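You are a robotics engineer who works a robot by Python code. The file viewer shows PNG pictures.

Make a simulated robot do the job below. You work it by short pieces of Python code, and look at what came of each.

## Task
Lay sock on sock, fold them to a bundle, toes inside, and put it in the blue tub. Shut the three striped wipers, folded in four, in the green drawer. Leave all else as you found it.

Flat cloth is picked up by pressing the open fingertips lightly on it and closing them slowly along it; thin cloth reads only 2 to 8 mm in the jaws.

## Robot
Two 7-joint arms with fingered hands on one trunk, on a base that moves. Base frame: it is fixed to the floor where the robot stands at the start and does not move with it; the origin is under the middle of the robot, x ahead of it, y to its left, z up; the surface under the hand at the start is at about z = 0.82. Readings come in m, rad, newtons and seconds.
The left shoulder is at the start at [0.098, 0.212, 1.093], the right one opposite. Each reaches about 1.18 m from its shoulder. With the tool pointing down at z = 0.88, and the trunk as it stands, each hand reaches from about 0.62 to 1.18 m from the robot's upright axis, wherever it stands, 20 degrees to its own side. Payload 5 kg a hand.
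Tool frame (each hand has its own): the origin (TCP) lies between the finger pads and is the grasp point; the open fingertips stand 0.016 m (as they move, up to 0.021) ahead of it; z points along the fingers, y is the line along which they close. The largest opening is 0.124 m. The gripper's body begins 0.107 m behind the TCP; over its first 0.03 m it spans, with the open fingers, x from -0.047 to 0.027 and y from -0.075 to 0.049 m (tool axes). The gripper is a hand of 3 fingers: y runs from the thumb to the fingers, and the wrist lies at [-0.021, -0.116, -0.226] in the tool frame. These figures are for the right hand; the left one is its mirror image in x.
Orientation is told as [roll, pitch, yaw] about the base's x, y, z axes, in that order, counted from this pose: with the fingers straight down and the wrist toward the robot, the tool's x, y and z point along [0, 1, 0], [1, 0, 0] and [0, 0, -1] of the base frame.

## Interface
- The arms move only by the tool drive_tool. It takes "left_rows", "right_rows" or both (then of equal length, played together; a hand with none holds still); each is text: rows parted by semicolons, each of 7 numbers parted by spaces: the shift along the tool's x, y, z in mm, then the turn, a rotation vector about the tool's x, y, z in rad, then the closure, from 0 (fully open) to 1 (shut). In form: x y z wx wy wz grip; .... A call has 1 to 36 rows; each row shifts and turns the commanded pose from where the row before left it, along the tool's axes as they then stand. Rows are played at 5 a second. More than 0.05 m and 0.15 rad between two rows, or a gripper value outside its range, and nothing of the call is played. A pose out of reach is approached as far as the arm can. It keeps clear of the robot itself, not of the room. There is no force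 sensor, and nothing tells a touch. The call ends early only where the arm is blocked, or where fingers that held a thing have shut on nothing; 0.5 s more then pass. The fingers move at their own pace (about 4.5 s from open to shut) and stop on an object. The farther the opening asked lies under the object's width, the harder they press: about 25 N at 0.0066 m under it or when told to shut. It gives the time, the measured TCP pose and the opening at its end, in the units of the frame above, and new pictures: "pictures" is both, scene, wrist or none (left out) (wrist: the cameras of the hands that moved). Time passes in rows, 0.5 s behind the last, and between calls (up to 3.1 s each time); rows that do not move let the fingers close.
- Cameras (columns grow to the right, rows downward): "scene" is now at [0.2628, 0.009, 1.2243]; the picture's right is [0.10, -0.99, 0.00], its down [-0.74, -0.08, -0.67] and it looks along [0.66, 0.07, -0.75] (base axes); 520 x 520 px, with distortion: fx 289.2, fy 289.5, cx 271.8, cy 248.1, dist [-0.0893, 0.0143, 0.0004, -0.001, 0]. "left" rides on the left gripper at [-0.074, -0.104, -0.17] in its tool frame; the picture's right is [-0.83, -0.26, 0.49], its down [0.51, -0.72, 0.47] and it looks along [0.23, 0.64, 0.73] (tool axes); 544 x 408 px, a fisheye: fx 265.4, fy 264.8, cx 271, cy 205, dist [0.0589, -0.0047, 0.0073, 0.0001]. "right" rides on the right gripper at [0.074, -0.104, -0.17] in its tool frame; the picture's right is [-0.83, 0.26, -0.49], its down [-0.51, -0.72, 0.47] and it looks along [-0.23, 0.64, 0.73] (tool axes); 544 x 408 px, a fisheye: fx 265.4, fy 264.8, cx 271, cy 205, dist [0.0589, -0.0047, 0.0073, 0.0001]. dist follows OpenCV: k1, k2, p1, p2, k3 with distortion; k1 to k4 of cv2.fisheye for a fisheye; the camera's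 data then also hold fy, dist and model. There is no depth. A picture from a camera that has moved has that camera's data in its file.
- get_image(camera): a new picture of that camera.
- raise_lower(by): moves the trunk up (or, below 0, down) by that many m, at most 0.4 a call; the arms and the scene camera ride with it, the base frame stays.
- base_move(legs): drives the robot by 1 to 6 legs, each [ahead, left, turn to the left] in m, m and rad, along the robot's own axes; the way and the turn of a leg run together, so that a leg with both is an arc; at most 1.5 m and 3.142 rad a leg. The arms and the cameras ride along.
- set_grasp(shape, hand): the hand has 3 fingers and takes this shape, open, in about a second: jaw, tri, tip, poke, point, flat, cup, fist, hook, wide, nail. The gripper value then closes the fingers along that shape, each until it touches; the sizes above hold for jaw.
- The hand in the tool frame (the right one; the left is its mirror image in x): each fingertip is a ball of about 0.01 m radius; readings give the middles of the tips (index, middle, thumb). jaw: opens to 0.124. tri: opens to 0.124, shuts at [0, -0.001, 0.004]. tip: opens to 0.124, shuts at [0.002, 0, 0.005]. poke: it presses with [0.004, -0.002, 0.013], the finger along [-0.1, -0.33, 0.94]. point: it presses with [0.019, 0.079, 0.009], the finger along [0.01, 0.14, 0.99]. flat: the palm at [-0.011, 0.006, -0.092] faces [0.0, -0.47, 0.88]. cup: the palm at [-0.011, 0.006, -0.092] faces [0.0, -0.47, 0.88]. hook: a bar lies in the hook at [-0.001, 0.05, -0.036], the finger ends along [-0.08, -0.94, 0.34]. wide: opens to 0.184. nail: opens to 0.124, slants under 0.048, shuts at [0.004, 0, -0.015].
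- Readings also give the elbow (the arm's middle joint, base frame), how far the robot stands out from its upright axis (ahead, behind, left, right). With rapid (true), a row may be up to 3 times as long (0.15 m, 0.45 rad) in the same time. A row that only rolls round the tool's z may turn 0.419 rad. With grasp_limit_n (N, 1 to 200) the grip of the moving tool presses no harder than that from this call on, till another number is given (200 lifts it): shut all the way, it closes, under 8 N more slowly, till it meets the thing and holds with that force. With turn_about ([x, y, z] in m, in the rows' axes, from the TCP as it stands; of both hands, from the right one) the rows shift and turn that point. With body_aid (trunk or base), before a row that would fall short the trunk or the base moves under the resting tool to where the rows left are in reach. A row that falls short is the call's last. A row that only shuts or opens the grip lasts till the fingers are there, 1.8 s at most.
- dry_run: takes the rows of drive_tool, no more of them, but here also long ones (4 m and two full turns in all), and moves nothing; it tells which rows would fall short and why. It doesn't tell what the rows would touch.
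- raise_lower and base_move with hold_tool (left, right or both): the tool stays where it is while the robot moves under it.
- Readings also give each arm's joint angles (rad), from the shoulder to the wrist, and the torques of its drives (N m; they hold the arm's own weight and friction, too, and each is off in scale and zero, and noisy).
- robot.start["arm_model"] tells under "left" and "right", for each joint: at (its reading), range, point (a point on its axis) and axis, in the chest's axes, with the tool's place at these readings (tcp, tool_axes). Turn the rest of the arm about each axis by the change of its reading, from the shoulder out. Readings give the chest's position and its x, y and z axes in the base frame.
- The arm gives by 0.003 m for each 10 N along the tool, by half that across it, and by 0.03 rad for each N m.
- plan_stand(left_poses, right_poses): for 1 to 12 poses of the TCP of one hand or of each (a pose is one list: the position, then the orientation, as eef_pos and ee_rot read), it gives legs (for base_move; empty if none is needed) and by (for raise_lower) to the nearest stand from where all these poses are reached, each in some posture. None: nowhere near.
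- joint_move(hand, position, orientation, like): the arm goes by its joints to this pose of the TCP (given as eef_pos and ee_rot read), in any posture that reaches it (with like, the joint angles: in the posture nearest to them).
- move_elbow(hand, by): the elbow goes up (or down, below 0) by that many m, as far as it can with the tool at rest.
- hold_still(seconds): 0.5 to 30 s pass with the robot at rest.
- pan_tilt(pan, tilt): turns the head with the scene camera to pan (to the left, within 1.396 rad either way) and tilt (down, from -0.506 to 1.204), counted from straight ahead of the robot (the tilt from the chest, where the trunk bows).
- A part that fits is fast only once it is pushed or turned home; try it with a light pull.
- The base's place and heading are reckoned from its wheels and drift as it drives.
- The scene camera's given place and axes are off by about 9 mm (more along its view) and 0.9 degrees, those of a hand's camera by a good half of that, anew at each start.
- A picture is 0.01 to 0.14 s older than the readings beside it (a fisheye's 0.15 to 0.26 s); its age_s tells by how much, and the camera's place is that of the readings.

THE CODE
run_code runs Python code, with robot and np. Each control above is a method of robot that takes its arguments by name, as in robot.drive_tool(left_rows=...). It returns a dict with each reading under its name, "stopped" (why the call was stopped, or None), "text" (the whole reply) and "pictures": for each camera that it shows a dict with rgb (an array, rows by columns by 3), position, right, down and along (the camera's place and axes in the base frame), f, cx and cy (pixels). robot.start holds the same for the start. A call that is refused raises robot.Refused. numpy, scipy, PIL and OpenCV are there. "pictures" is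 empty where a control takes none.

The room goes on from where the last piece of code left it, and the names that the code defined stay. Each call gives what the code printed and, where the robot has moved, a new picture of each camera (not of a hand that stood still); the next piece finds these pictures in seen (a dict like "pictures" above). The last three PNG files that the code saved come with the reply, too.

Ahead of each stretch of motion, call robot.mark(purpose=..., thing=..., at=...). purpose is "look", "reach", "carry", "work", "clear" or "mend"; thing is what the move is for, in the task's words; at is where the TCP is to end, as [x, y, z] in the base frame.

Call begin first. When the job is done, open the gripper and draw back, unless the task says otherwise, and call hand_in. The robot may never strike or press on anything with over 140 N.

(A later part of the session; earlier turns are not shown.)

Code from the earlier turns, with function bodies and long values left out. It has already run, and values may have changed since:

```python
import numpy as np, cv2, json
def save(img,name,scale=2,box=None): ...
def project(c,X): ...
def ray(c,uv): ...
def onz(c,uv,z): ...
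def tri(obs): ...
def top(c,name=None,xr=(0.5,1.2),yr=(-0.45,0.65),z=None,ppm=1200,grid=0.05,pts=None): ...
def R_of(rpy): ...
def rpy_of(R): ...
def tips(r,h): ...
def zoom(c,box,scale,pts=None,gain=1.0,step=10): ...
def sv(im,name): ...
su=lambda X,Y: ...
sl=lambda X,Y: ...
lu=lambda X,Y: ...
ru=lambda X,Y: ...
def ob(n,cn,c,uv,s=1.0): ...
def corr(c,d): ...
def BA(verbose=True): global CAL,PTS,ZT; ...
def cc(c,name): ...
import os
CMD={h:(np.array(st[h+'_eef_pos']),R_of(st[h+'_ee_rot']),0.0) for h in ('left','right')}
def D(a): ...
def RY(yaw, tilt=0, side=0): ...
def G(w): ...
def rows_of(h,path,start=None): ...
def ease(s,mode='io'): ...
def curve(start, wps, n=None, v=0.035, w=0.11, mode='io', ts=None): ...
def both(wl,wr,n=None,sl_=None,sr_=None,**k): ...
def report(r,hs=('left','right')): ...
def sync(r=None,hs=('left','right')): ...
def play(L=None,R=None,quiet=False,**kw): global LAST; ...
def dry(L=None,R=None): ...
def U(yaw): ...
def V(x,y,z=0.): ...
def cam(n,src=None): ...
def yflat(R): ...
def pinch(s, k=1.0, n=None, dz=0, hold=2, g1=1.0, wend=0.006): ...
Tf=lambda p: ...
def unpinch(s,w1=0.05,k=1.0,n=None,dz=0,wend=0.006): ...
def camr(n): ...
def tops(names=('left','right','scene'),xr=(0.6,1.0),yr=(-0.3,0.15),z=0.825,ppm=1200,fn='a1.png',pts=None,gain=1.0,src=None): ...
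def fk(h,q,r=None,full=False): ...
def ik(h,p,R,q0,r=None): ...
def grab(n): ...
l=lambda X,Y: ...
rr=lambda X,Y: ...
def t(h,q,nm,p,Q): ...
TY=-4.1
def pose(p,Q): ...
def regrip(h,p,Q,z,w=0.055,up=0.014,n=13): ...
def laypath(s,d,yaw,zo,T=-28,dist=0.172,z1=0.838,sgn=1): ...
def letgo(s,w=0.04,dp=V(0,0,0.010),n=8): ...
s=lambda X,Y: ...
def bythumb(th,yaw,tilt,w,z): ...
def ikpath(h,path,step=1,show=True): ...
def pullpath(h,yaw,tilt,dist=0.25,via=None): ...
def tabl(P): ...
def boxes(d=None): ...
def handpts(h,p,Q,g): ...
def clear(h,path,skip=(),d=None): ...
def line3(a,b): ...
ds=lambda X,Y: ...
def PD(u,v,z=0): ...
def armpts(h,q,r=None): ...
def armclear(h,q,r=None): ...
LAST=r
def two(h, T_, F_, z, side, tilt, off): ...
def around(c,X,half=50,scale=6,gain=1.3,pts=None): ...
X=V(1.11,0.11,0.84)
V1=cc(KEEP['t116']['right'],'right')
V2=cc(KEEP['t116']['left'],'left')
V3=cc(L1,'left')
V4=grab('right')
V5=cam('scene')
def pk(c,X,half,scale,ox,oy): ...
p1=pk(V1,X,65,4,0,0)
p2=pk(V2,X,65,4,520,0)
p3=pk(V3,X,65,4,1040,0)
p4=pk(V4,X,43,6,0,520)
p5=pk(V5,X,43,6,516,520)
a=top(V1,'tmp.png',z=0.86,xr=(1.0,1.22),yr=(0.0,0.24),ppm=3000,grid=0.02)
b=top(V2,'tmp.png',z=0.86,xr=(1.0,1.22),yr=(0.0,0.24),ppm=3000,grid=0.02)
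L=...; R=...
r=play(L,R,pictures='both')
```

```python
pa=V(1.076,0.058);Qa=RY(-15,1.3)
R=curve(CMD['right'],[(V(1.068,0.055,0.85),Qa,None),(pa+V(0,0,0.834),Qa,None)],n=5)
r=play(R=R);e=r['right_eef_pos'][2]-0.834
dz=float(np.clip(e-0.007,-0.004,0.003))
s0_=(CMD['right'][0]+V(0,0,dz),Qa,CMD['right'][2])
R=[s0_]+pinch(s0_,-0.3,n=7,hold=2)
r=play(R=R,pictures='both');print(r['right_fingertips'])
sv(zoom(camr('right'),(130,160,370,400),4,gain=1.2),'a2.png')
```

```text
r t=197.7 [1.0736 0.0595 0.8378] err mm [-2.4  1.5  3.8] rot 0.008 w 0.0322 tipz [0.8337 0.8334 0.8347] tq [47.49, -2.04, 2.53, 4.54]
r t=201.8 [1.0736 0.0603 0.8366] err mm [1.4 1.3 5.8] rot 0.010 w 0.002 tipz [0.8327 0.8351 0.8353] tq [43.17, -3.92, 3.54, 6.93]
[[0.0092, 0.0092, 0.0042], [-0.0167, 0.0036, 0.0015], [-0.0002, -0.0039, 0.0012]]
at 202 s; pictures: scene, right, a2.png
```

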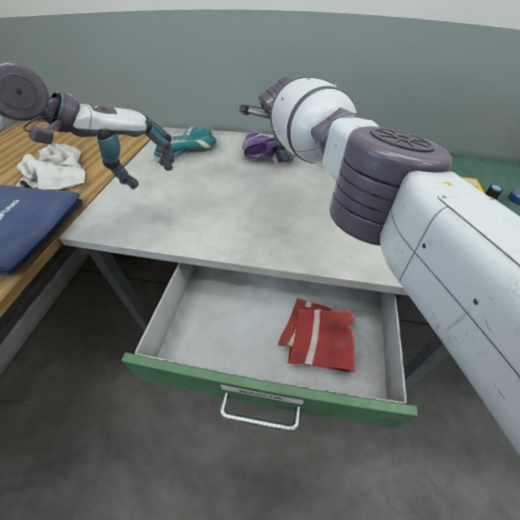

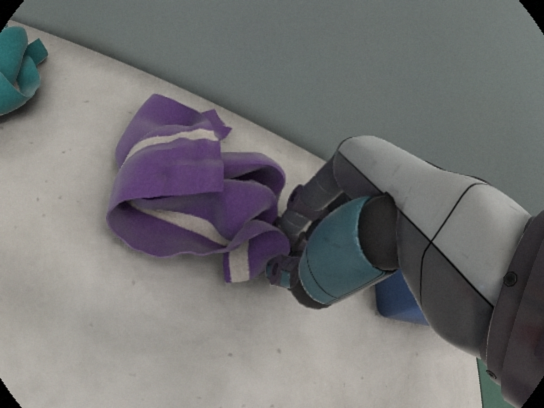

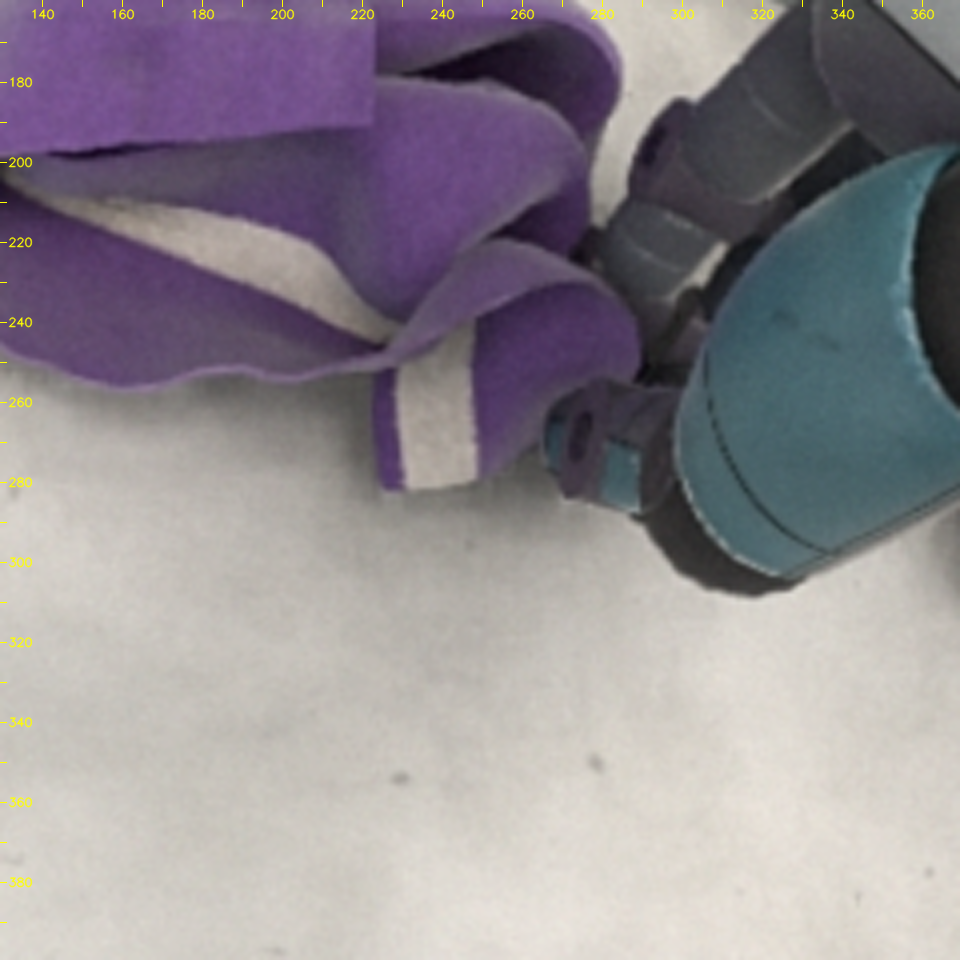

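```python
robot.mark(purpose='work',thing='purple striped wiper: lift it open by a corner',at=[0.8,-0.02,1.1])
R=curve(CMD['right'],[(V(1.05,0.045,0.865),RY(-12,4),None),(V(0.96,0.0,0.93),RY(-5,10),None)],n=9)
r=play(R=R,pictures='both');cl=grab('left')
sv(np.hstack([zoom(camr('scene'),(230,80,350,200),6,gain=1.2),zoom(camr('right'),(150,120,330,300),4,gain=1.2)]),'a2.png')
```

```text
r t=204.7 [0.9595 0.0005 0.9321] err mm [-0.5  0.5  2.1] rot 0.005 w 0.0 tipz [0.9306 0.9308 0.9303] tq [46.27, -0.51, 17.44, 5.39]
at 205 s; pictures: scene, right, a2.png
```

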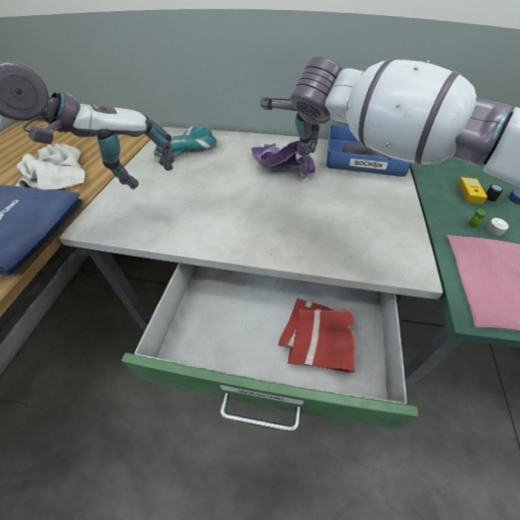

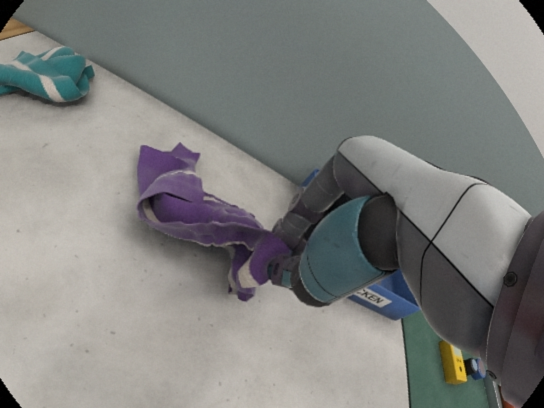

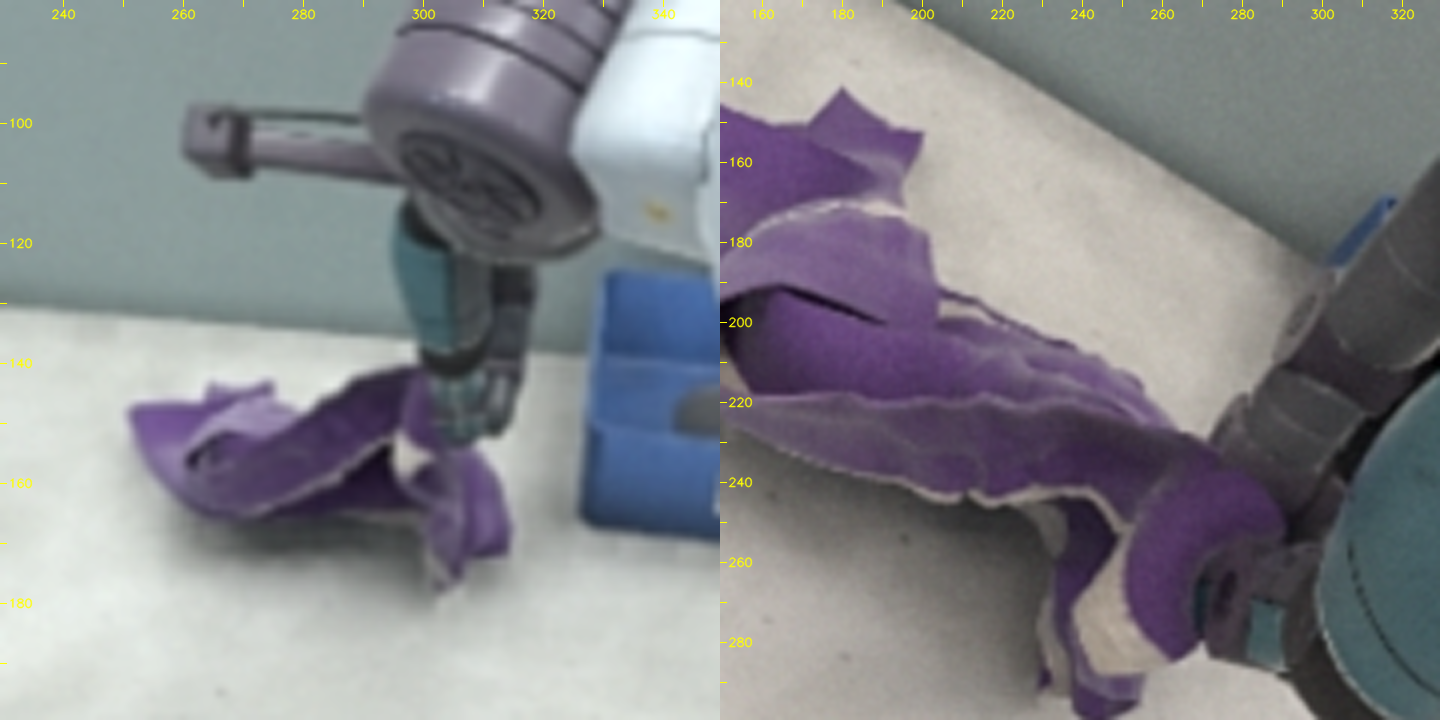

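```python
R=curve(CMD['right'],[(V(0.88,-0.02,1.08),RY(3,15),None),(V(0.80,-0.03,1.255),RY(10,22),None)],n=14)
dry(R=R);ikpath('right',R,3)
r=play(R=R);r=robot.hold_still(seconds=0.6)
cs,cr,cl=grab('scene'),grab('right'),grab('left')
sv(np.hstack([zoom(cs,(220,20,400,260),4,gain=1.2),zoom(cr,(150,168,390,408),4,gain=1.2)]),'a2.png');sv(cl['rgb'],'a1.png')
```

```text
every row is in reach
right fingertips at the last pose, as now bent (base frame): [[0.807, -0.022, 1.256], [0.806, -0.044, 1.256], [0.796, -0.033, 1.254]]
  min [ 2.03  0.41 -1.53  1.43 -2.42  1.22 -2.05] max [ 2.32  0.66 -1.34  1.89 -2.19  1.36 -1.91] err 0.0
r t=208.9 [ 0.799  -0.03    1.2562] err mm [-1.   0.   1.2] rot 0.005 w 0.0 tipz [1.2564 1.2549 1.2538] tq [35.94, -2.76, 16.57, 0.38]
at 210 s; pictures: scene, right, a2.png, a1.png
```

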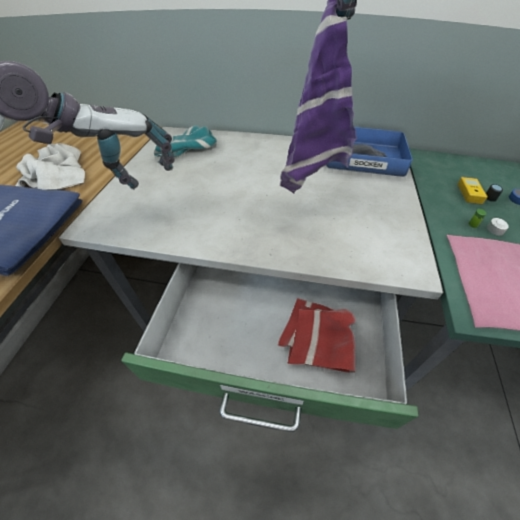

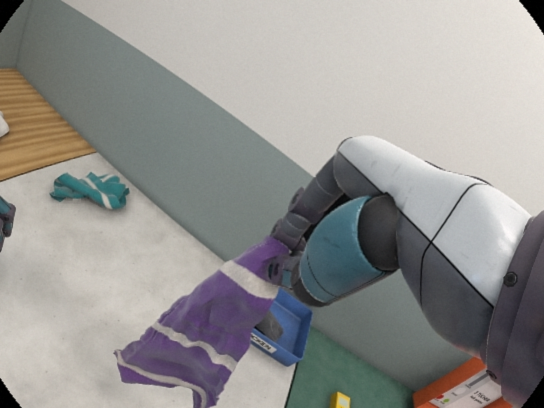

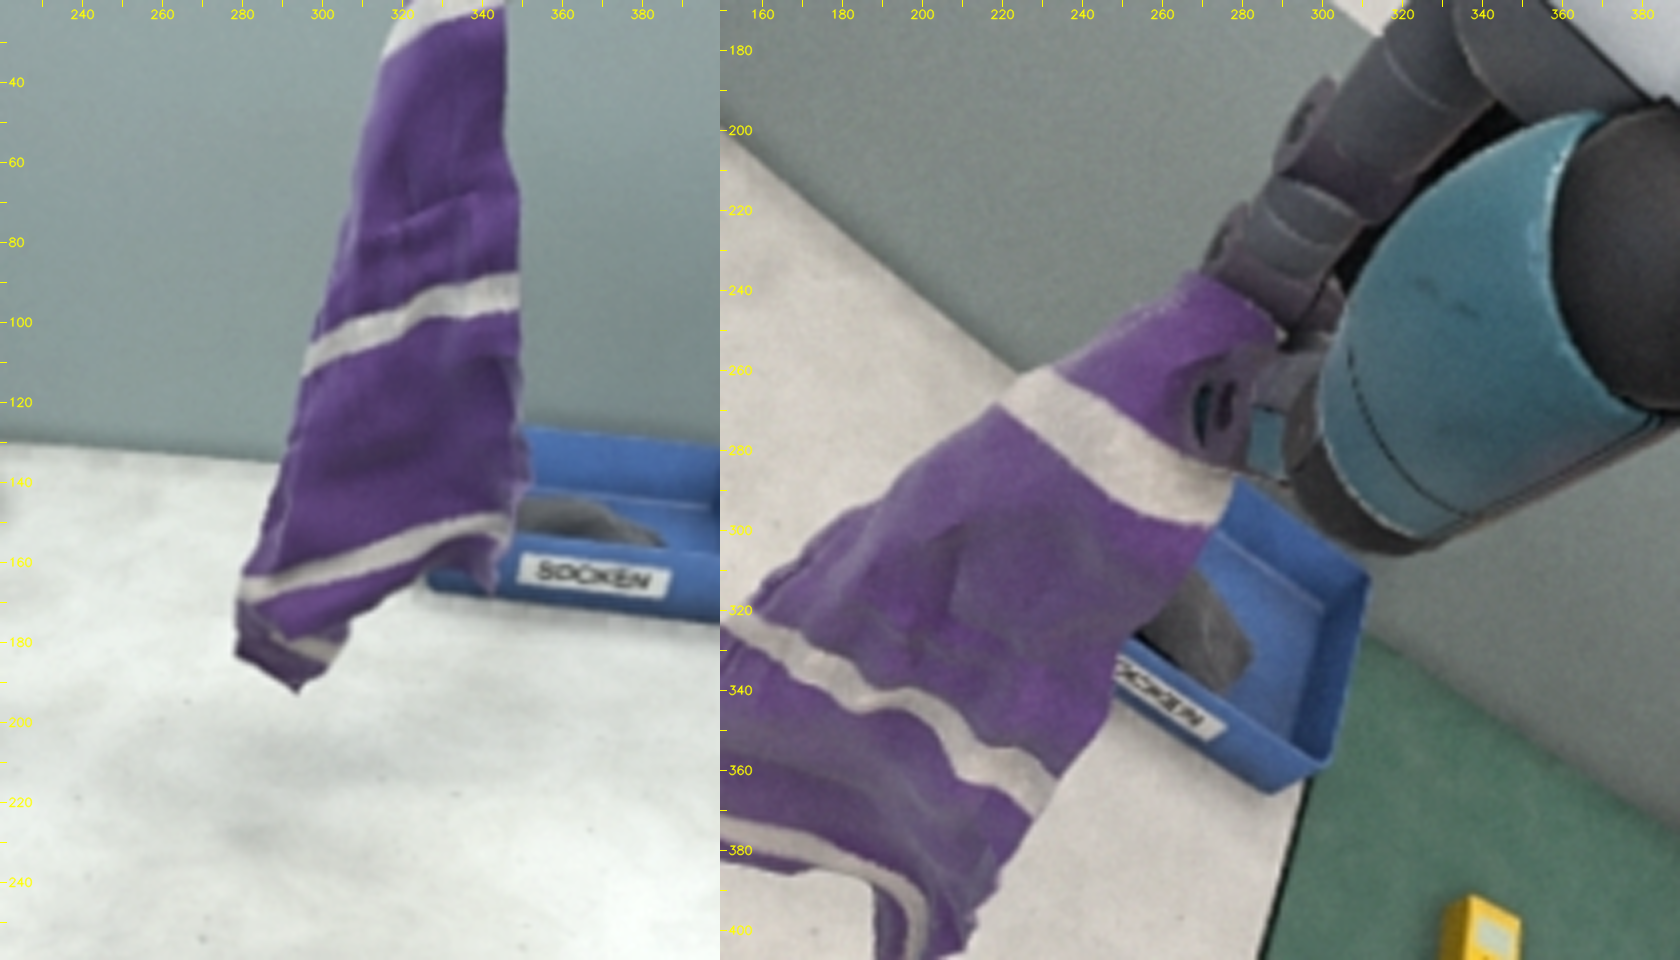

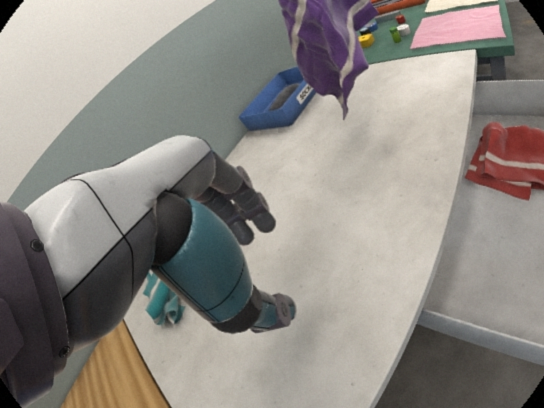

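```python
cs2,cr2,cl2=grab('scene'),grab('right'),grab('left')
print(np.abs(cs2['rgb'].astype(int)-cs['rgb']).mean())
sv(np.hstack([zoom(cl2,(260,0,400,140),6,gain=1.3),zoom(cr2,(100,268,240,408),6,gain=1.3)]),'a1.png')
sv(zoom(cs2,(260,60,380,200),7,gain=1.3),'a2.png')
```

```text
0.9033086785009862
at 212 s; pictures: a1.png, a2.png
```

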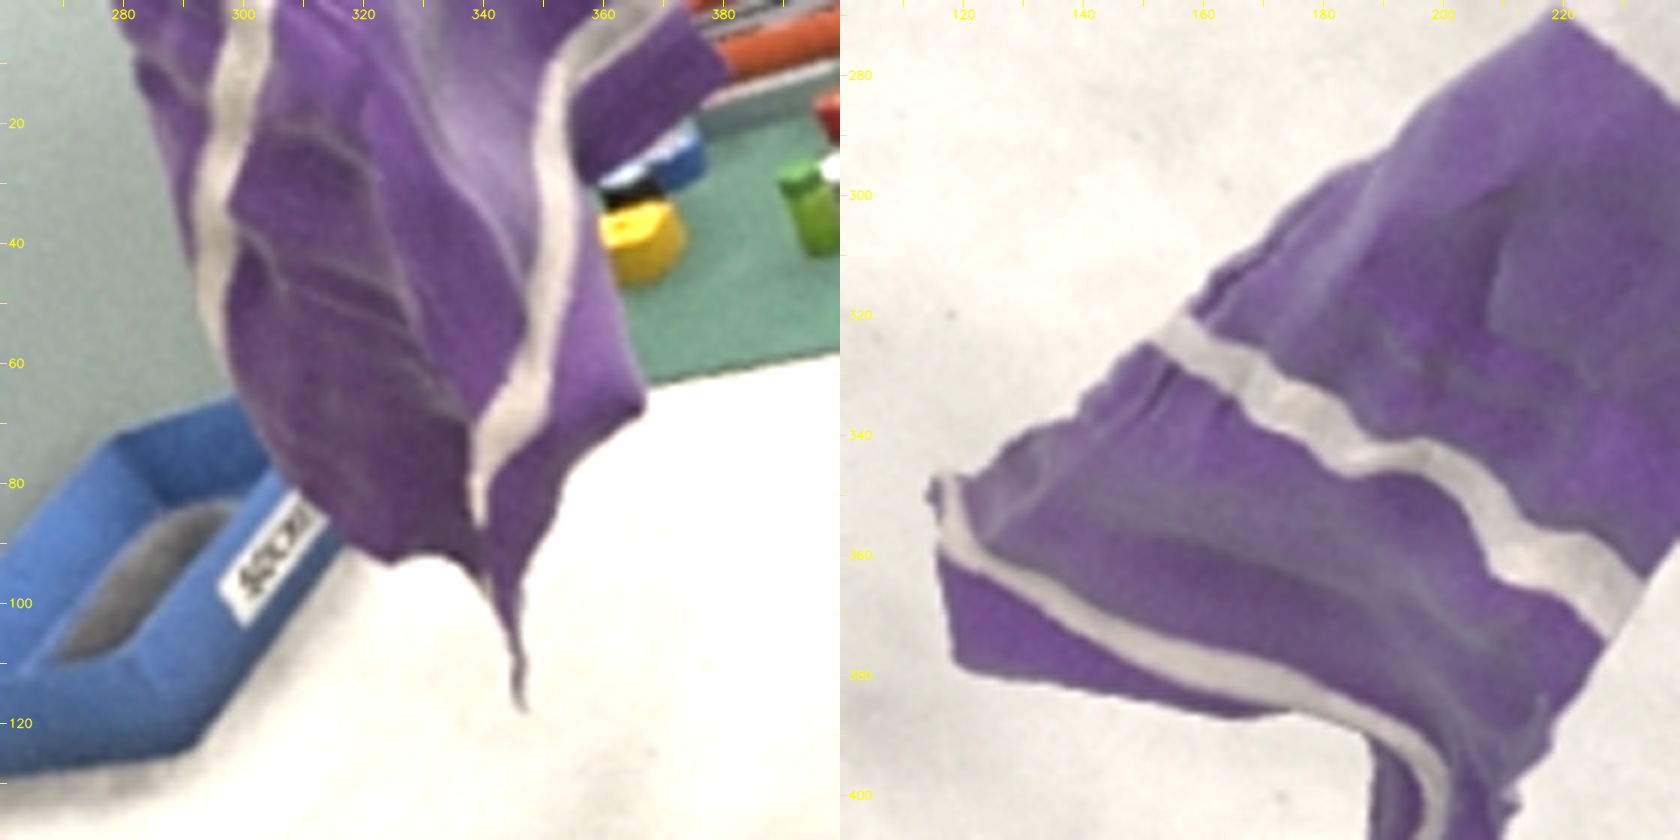

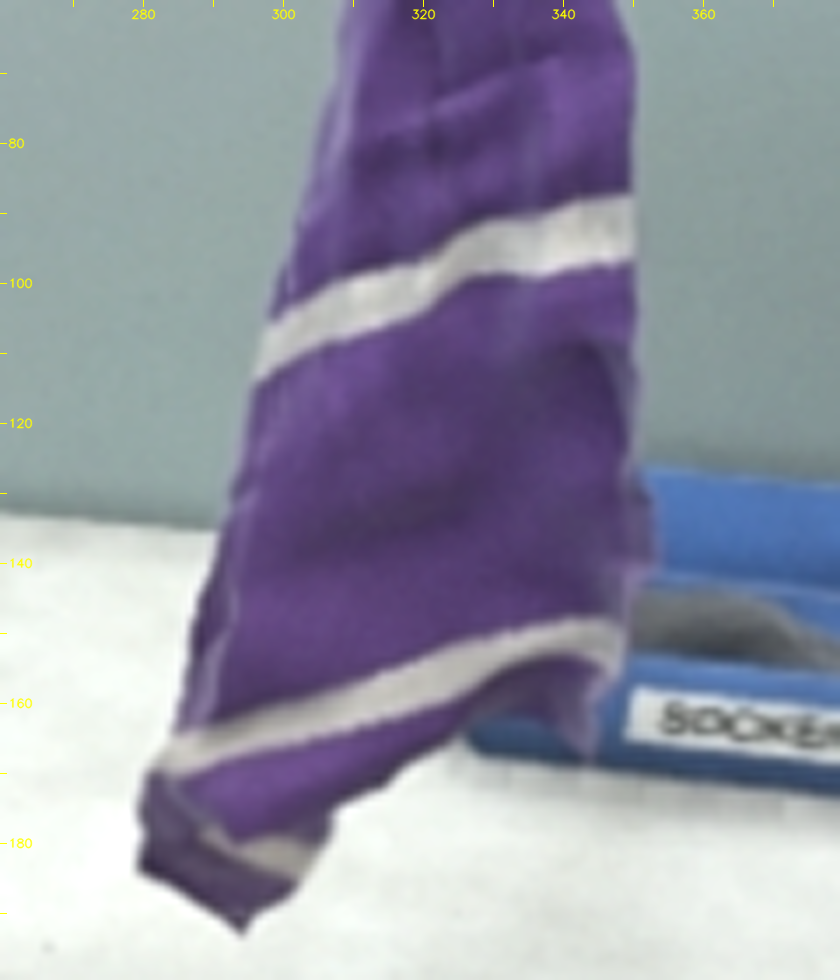

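```python
s=lambda X,Y:(cs2,(260+X/7-.5,60+Y/7-.5));l=lambda X,Y:(cl2,(260+X/6-.5,Y/6-.5));rr=lambda X,Y:(cr2,(100+(X-840)/6-.5,268+Y/6-.5))
print('D',*tri([s(590,762),l(730,72)]))
print('D stripe',*tri([s(612,672),l(680,3)]))
print('C',*tri([s(243,933),l(525,713)]))
print('bottom bend',*tri([s(138,866),l(645,405),rr(953,662)]))
for z in (0.95,0.96,0.97): print(z,onz(cs2,[s(510,700)[1]],z),onz(cl2,[l(580,178)[1]],z))
print(CMD['left'][0],cl2['position'],cs2['position'])
```

```text
D [ 0.7265 -0.069   1.0158] [0.0014, 0.0014]
D stripe [ 0.733  -0.0711  1.0378] [0.0026, 0.0026]
C [0.8207 0.0203 0.8794] [0.0019, 0.0019]
bottom bend [0.7427 0.037  0.969 ] [0.0157, 0.0033, 0.014]
0.95 [[ 0.8702 -0.0644  0.95  ]] [[ 0.8481 -0.2378  0.95  ]]
0.96 [[ 0.8532 -0.0621  0.96  ]] [[ 0.8334 -0.2027  0.96  ]]
0.97 [[ 0.8361 -0.0598  0.97  ]] [[ 0.8187 -0.1675  0.97  ]]
[0.74 0.33 0.97] [0.5935 0.3719 1.1235] [0.2498 0.019  1.3135]
at 212 s; pictures: none, as the robot has not moved
```

```python
def Rzy(z,y):
    z=np.array(z,float);z/=np.linalg.norm(z);y=np.array(y,float);y-=z*(y@z);y/=np.linalg.norm(y);return np.array([np.cross(y,z),y,z]).T
for yaw,tilt in ((-35,22),(-35,12),(-30,15)):
    R=curve(CMD['right'],[(V(0.83,-0.03,1.255),RY(yaw,tilt),None)],n=8);r=robot.dry_run(right_rows=rows_of('right',R));print(yaw,tilt,r['text'].split('\n')[0]);ikpath('right',R,2)
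az=-43
Rg=Rzy(U(az)+V(0,0,-0.1),U(az+90));Dp=V(0.75,-0.01,1.02)
L=curve(CMD['left'],[(Dp-Rg[:,2]*0.09,Rg,G(0.05))],n=16)+[(Dp+Rg[:,2]*0.02,Rg,G(0.05))]
dry(L);print(ikpath('left',L,2)[-1])
```

```text
-35 22 every row is in reach
  min [ 2.34  0.39 -1.45  1.67 -2.33  1.42 -2.01] max [ 2.41  0.64 -1.33  1.89 -2.21  1.94 -1.59] err 0.0
-35 12 every row is in reach
  min [ 2.34  0.38 -1.41  1.59 -2.21  1.43 -2.02] max [ 2.41  0.64 -1.33  1.88 -2.19  1.92 -1.62] err 0.0
-30 15 every row is in reach
  min [ 2.34  0.41 -1.41  1.64 -2.23  1.42 -2.02] max [ 2.41  0.64 -1.33  1.88 -2.2   1.87 -1.66] err 0.0
every row is in reach
left fingertips at the last pose, as now bent (base frame): [[0.795, 0.001, 1.027], [0.794, 0.003, 1.002], [0.738, -0.056, 1.018]]
  min [ 0.67  0.03 -0.97  1.86 -0.36 -1.01 -0.23] max [ 1.58  1.29 -0.3   2.4   1.66 -0.46  1.88] err 0.0
[ 0.7862  0.0313 -0.424   2.1644 -0.357  -0.959   1.8795]
at 212 s; pictures: scene
```

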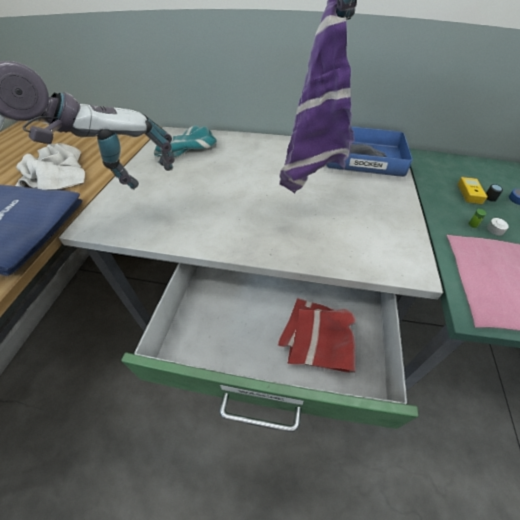

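```python
Rg=Rzy(U(az)+V(0,0,-0.45),U(az+90))
L=curve(CMD['left'],[(Dp-Rg[:,2]*0.10,Rg,G(0.05))],n=16)
R=curve(CMD['right'],[(V(0.83,-0.03,1.255),RY(-33,20),None)],n=10);R+=[R[-1]]*6
Qs=ikpath('left',L,3);print([armclear('left',q)['front'][0] for q in Qs],fk('left',Qs[-1],full=True)[2][3])
robot.mark(purpose='reach',thing='purple striped wiper, second corner',at=[0.76,-0.02,1.03])
r=play(L[:10],R[:10]);print(r['left_elbow'],armclear('left',r['left_joint angles']))
if armclear('left',r['left_joint angles'])['front'][0]>0.15:
    r=play(L[10:]);print(r['left_elbow'],armclear('left',r['left_joint angles']))
cs,cr,cl=grab('scene'),grab('right'),grab('left')
sv(np.hstack([zoom(cs,(220,20,400,260),4,gain=1.2),zoom(cl,(190,90,430,330),4,gain=1.2)]),'a2.png')
```

```text
min [ 1.13  0.55 -0.97  1.87  0.   -1.6  -0.21] max [ 1.59  1.26 -0.61  2.45  1.64 -0.7   2.12] err 0.0
[0.427, 0.408, 0.366, 0.303, 0.219, 0.147] [0.3442 0.442  0.8552]
l t=215.3 [0.7031 0.1474 1.0296] err mm [ 0.4  0.2 -0.3] rot 0.006 w 0.0542 tipz [1.0422 1.0242 1.0172] tq [27.53, 22.06, 15.81, 4.03]
r t=215.3 [ 0.829  -0.0301  1.2559] err mm [-1.  -0.1  0.9] rot 0.006 w 0.0 tipz [1.2548 1.2545 1.2535] tq [39.34, -0.01, 15.69, -0.97]
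[0.264, 0.63, 1.0351] {'front': (0.324, 5), 'handle': (0.449, 7), 'table': (0.342, 8), 'sideL': (0.339, 5), 'sideR': (0.59, 8)}
l t=217.0 [0.6828 0.0516 1.0604] err mm [-0.5 -0.6 -0.6] rot 0.005 w 0.0519 tipz [1.0669 1.0437 1.0591] tq [31.57, 10.21, 11.18, 4.32]
[0.3619, 0.4849, 0.9072] {'front': (0.197, 2), 'handle': (0.346, 4), 'table': (0.304, 2), 'sideL': (0.213, 2), 'sideR': (0.473, 8)}
at 217 s; pictures: scene, right, left, a2.png
```

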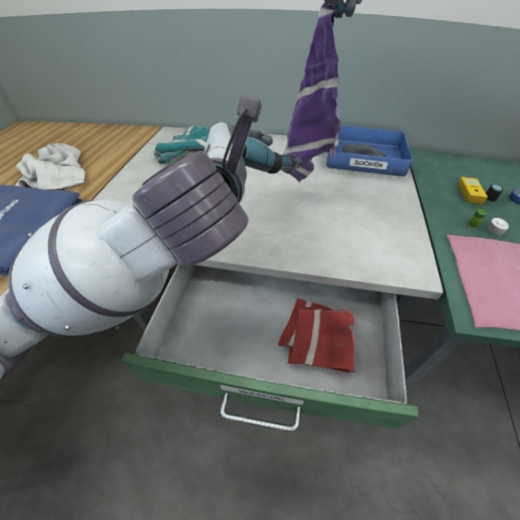

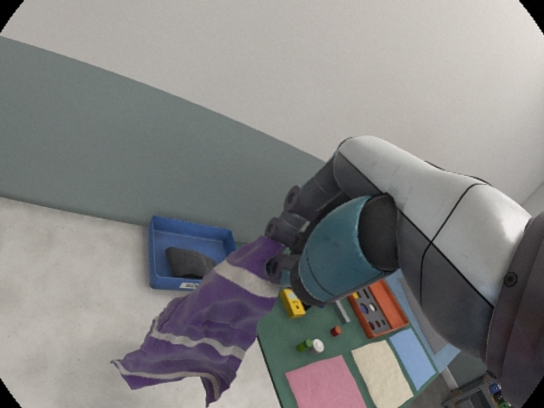

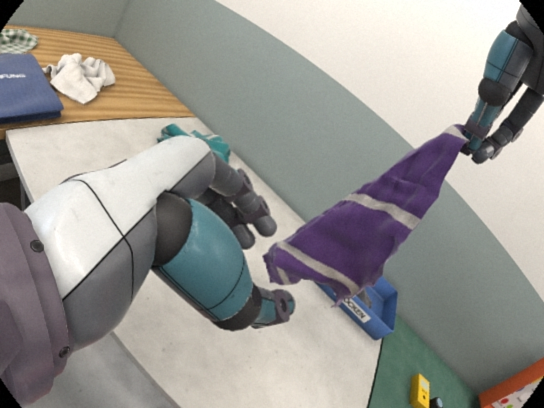

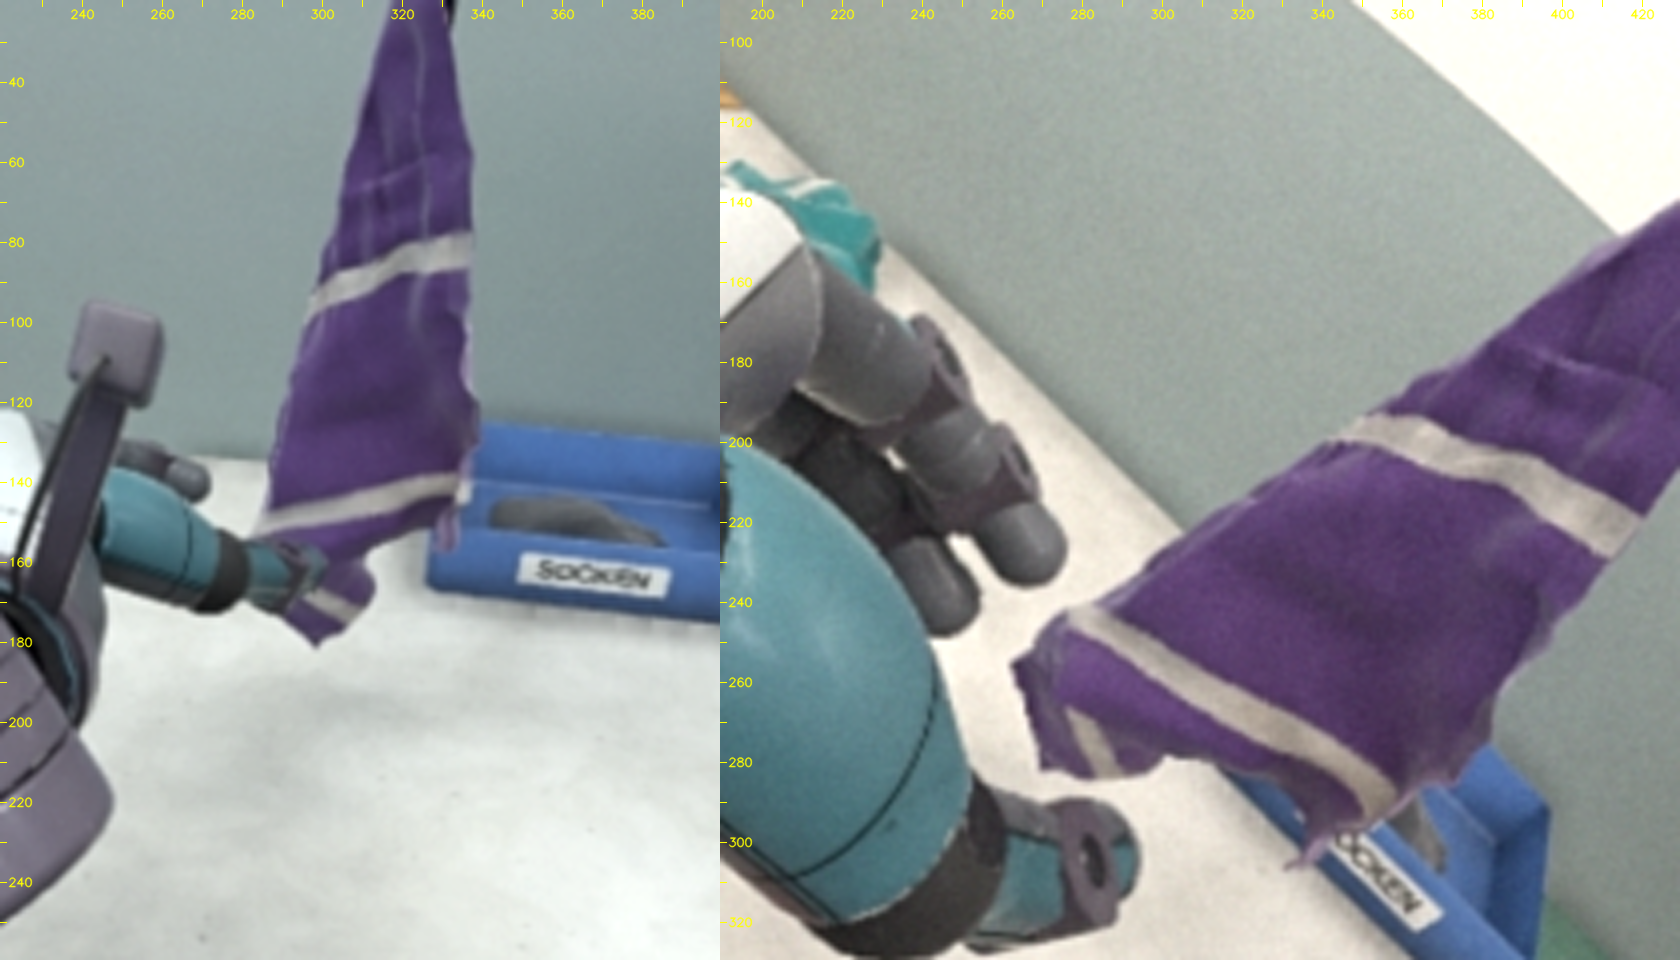

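```python
Dn=tri([(cs,(331,157)),(cl,(331,306)),(cr,(207.5,406))]);print(Dn)
X=Dn[0]
sv(np.hstack([around(cs,X,30,9,pts=[X]),around(cl,X+V(0.01,0,0.02),45,6,pts=[X]),around(cr,X,45,6,pts=[X])]),'a1.png')
```

```text
(array([ 0.7528, -0.0446,  1.0218]), [0.0017, 0.0038, 0.0024])
at 217 s; pictures: a1.png
```

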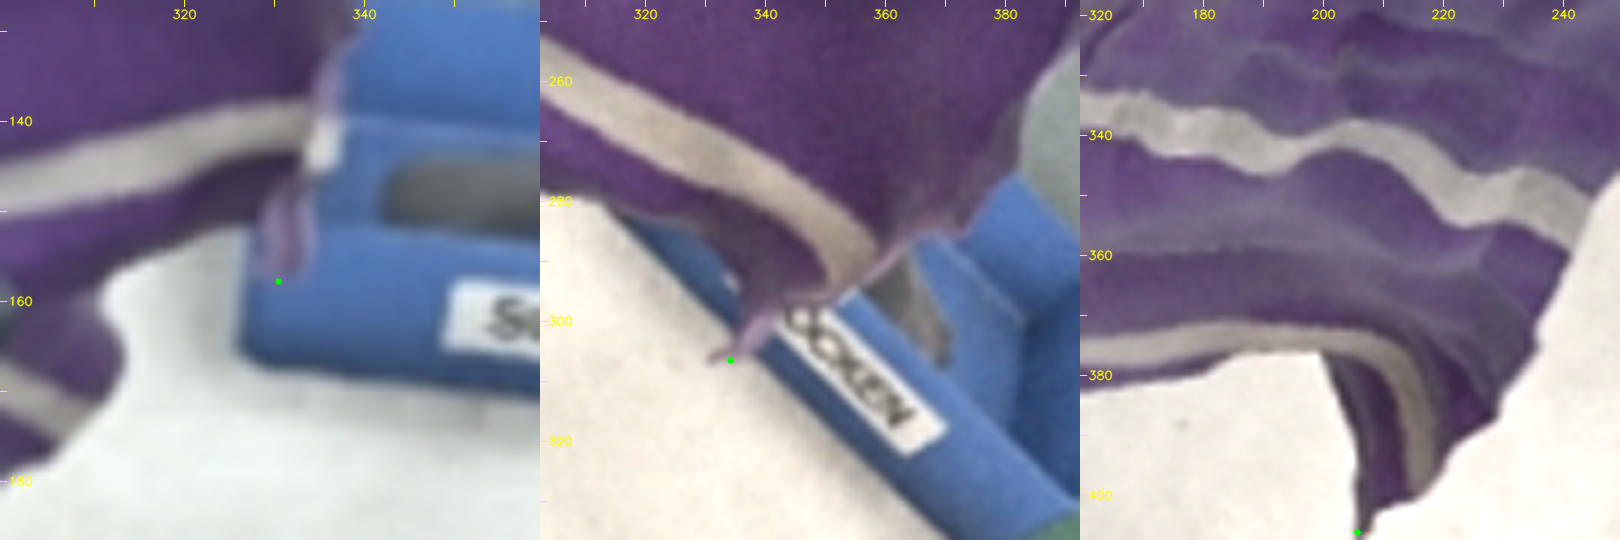

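```python
az=-31;Rg=Rzy(U(az)+V(0,0,-0.42),U(az+90));gp=V(0.765,-0.047,1.036)
L=curve(CMD['left'],[(gp-Rg[:,2]*0.055,Rg,G(0.044)),(gp,Rg,G(0.04))],n=8)
dry(L);Qs=ikpath('left',L,3);print([armclear('left',q)['front'][0] for q in Qs])
r=play(L,pictures='both');print(r['left_elbow'],armclear('left',r['left_joint angles']))
cr=grab('right')
sv(np.hstack([around(camr('scene'),gp,45,6),around(camr('left'),gp,67,4)[:536],around(cr,gp,67,4)[:536]] if False else [around(camr('scene'),gp,45,6),around(camr('left'),gp,54,5),around(cr,gp,54,5)]),'a1.png')
```

```text
every row is in reach
left fingertips at the last pose, as now bent (base frame): [[0.79, -0.021, 1.042], [0.781, -0.016, 1.019], [0.748, -0.08, 1.034]]
  min [ 1.29  0.35 -0.98  2.16 -0.25 -1.8   2.29] max [ 1.37  0.61 -0.83  2.43  0.   -1.64  2.36] err 0.0
[0.181, 0.125, 0.108]
l t=219.3 [ 0.7645 -0.0474  1.0357] err mm [-0.5 -0.4 -0.3] rot 0.006 w 0.0409 tipz [1.0421 1.0186 1.0344] tq [36.41, -1.05, 12.68, 6.92]
[0.4362, 0.343, 0.8869] {'front': (0.106, 0), 'handle': (0.26, 2), 'table': (0.22, 1), 'sideL': (0.123, 0), 'sideR': (0.369, 8)}
at 220 s; pictures: scene, left, a1.png
```

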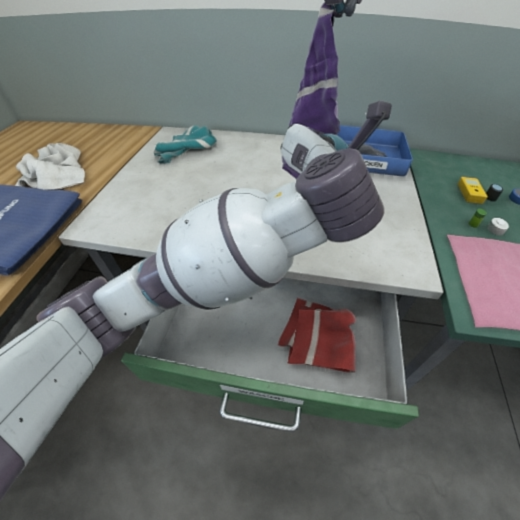

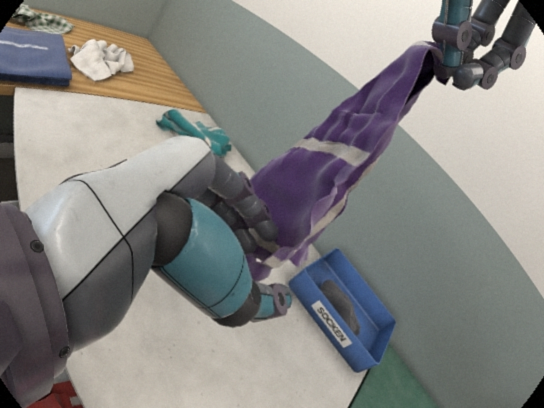

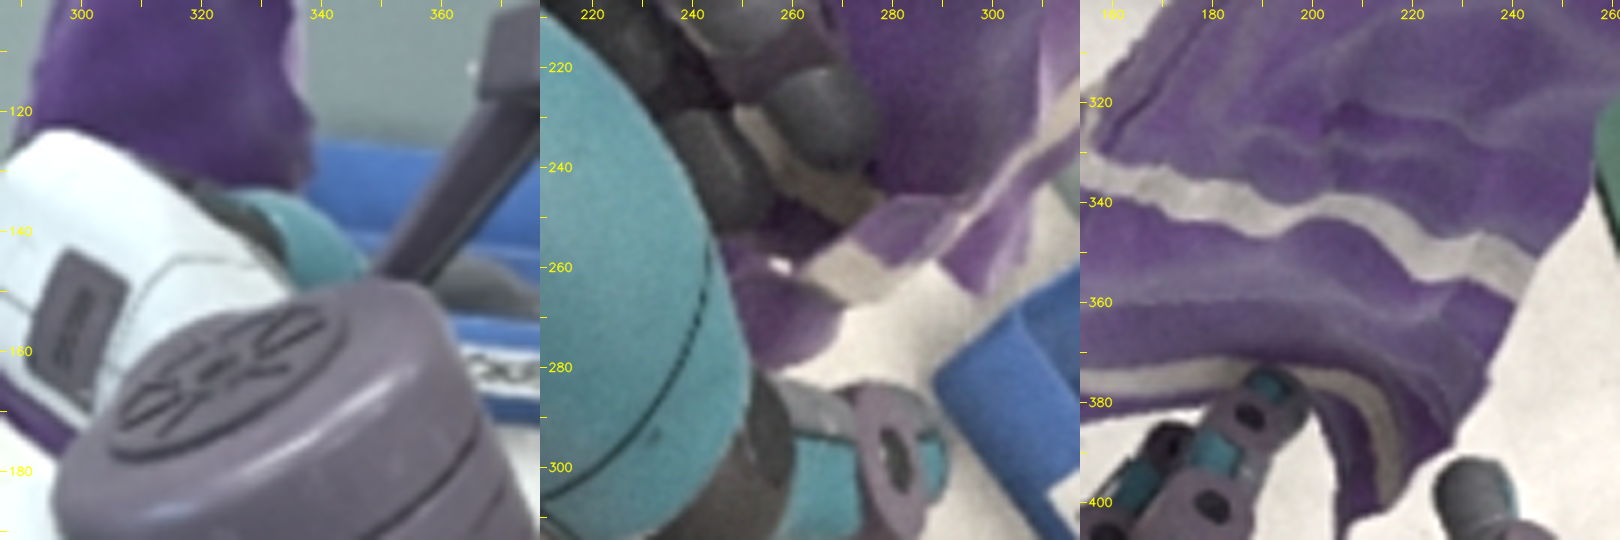

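```python
L=pinch(CMD['left'],0,n=8,hold=2)
r=play(L);print(r['left_fingertips'])
robot.mark(purpose='work',thing='purple striped wiper: spread it by two corners',at=[0.745,0.235,1.17])
QL=RY(TY,8,-18);QR=RY(TY,0,8)
L,R=both([(V(0.755,0.07,1.075),Rzy(U(-35)+V(0,0,-0.7),U(40)),None),(V(0.75,0.18,1.135),RY(5,15,-35),None),(V(0.745,0.228,1.17),QL,None)],
         [(V(0.80,-0.03,1.25),RY(-24,14),None),(V(0.755,-0.025,1.21),RY(-12,5,5),None),(V(0.727,-0.02,1.177),QR,None)],n=17)
print([round(float(np.linalg.norm(a[0]-b[0])),3) for a,b in zip(L,R)]);dry(L,R)
Qs=ikpath('left',L,2);print([armclear('left',q)['front'][0] for q in Qs])
```

```text
l t=224.6 [ 0.7644 -0.0474  1.0356] err mm [-0.6 -0.4 -0.4] rot 0.006 w 0.0 tipz [1.041  1.0191 1.0343] tq [37.09, -2.57, 11.37, 6.21]
[[-0.0084, 0.0096, 0.006], [0.0163, 0.004, 0.0038], [0.0002, -0.01, 0.0029]]
[0.223, 0.216, 0.212, 0.209, 0.208, 0.208, 0.208, 0.207, 0.206, 0.206, 0.208, 0.213, 0.22, 0.227, 0.235, 0.242, 0.249]
every row is in reach
left fingertips at the last pose, as now bent (base frame): [[0.754, 0.218, 1.169], [0.751, 0.241, 1.162], [0.736, 0.227, 1.166]]
right fingertips at the last pose, as now bent (base frame): [[0.734, -0.009, 1.176], [0.729, -0.035, 1.173], [0.722, -0.019, 1.177]]
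  min [ 1.38  0.38 -0.97  1.98 -0.2  -1.74  0.85] max [ 1.77  1.02 -0.67  2.28  1.24 -1.14  2.33] err 0.0
[0.12, 0.164, 0.216, 0.276, 0.33, 0.375, 0.396, 0.405, 0.412]
at 225 s; pictures: scene, left
```

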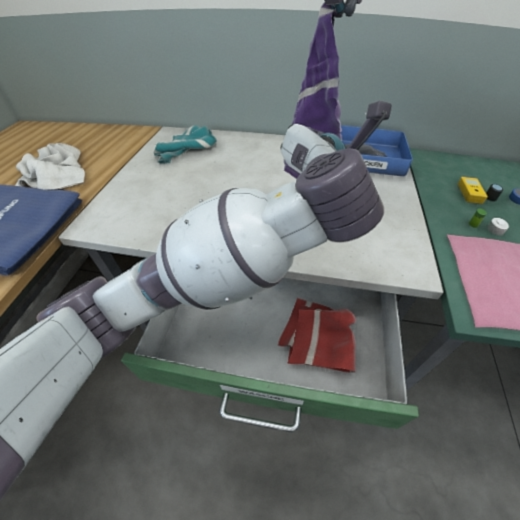

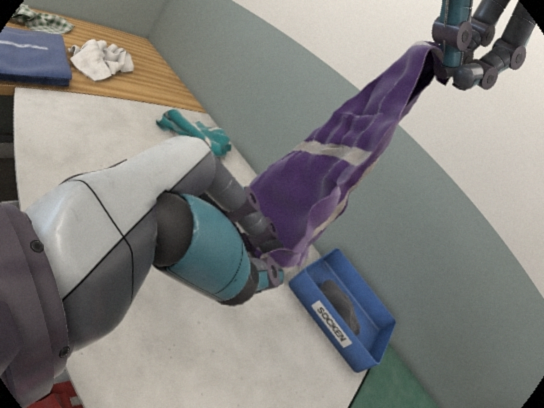

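```python
r=play(L,R);r=robot.hold_still(seconds=0.5)
cs,cr,cl=grab('scene'),grab('right'),grab('left')
sv(zoom(cs,(120,0,400,270),4,gain=1.2),'a2.png')
```

```text
l t=229.2 [0.7452 0.2273 1.17  ] err mm [ 0.2 -0.7  0. ] rot 0.004 w 0.0 tipz [1.1683 1.1611 1.1658] tq [35.46, 9.07, 15.38, 0.91]
r t=229.2 [ 0.726  -0.0199  1.1782] err mm [-1.   0.1  1.2] rot 0.008 w 0.0 tipz [1.176  1.1731 1.1769] tq [35.72, -2.23, 16.35, -0.01]
at 230 s; pictures: scene, right, left, a2.png
```

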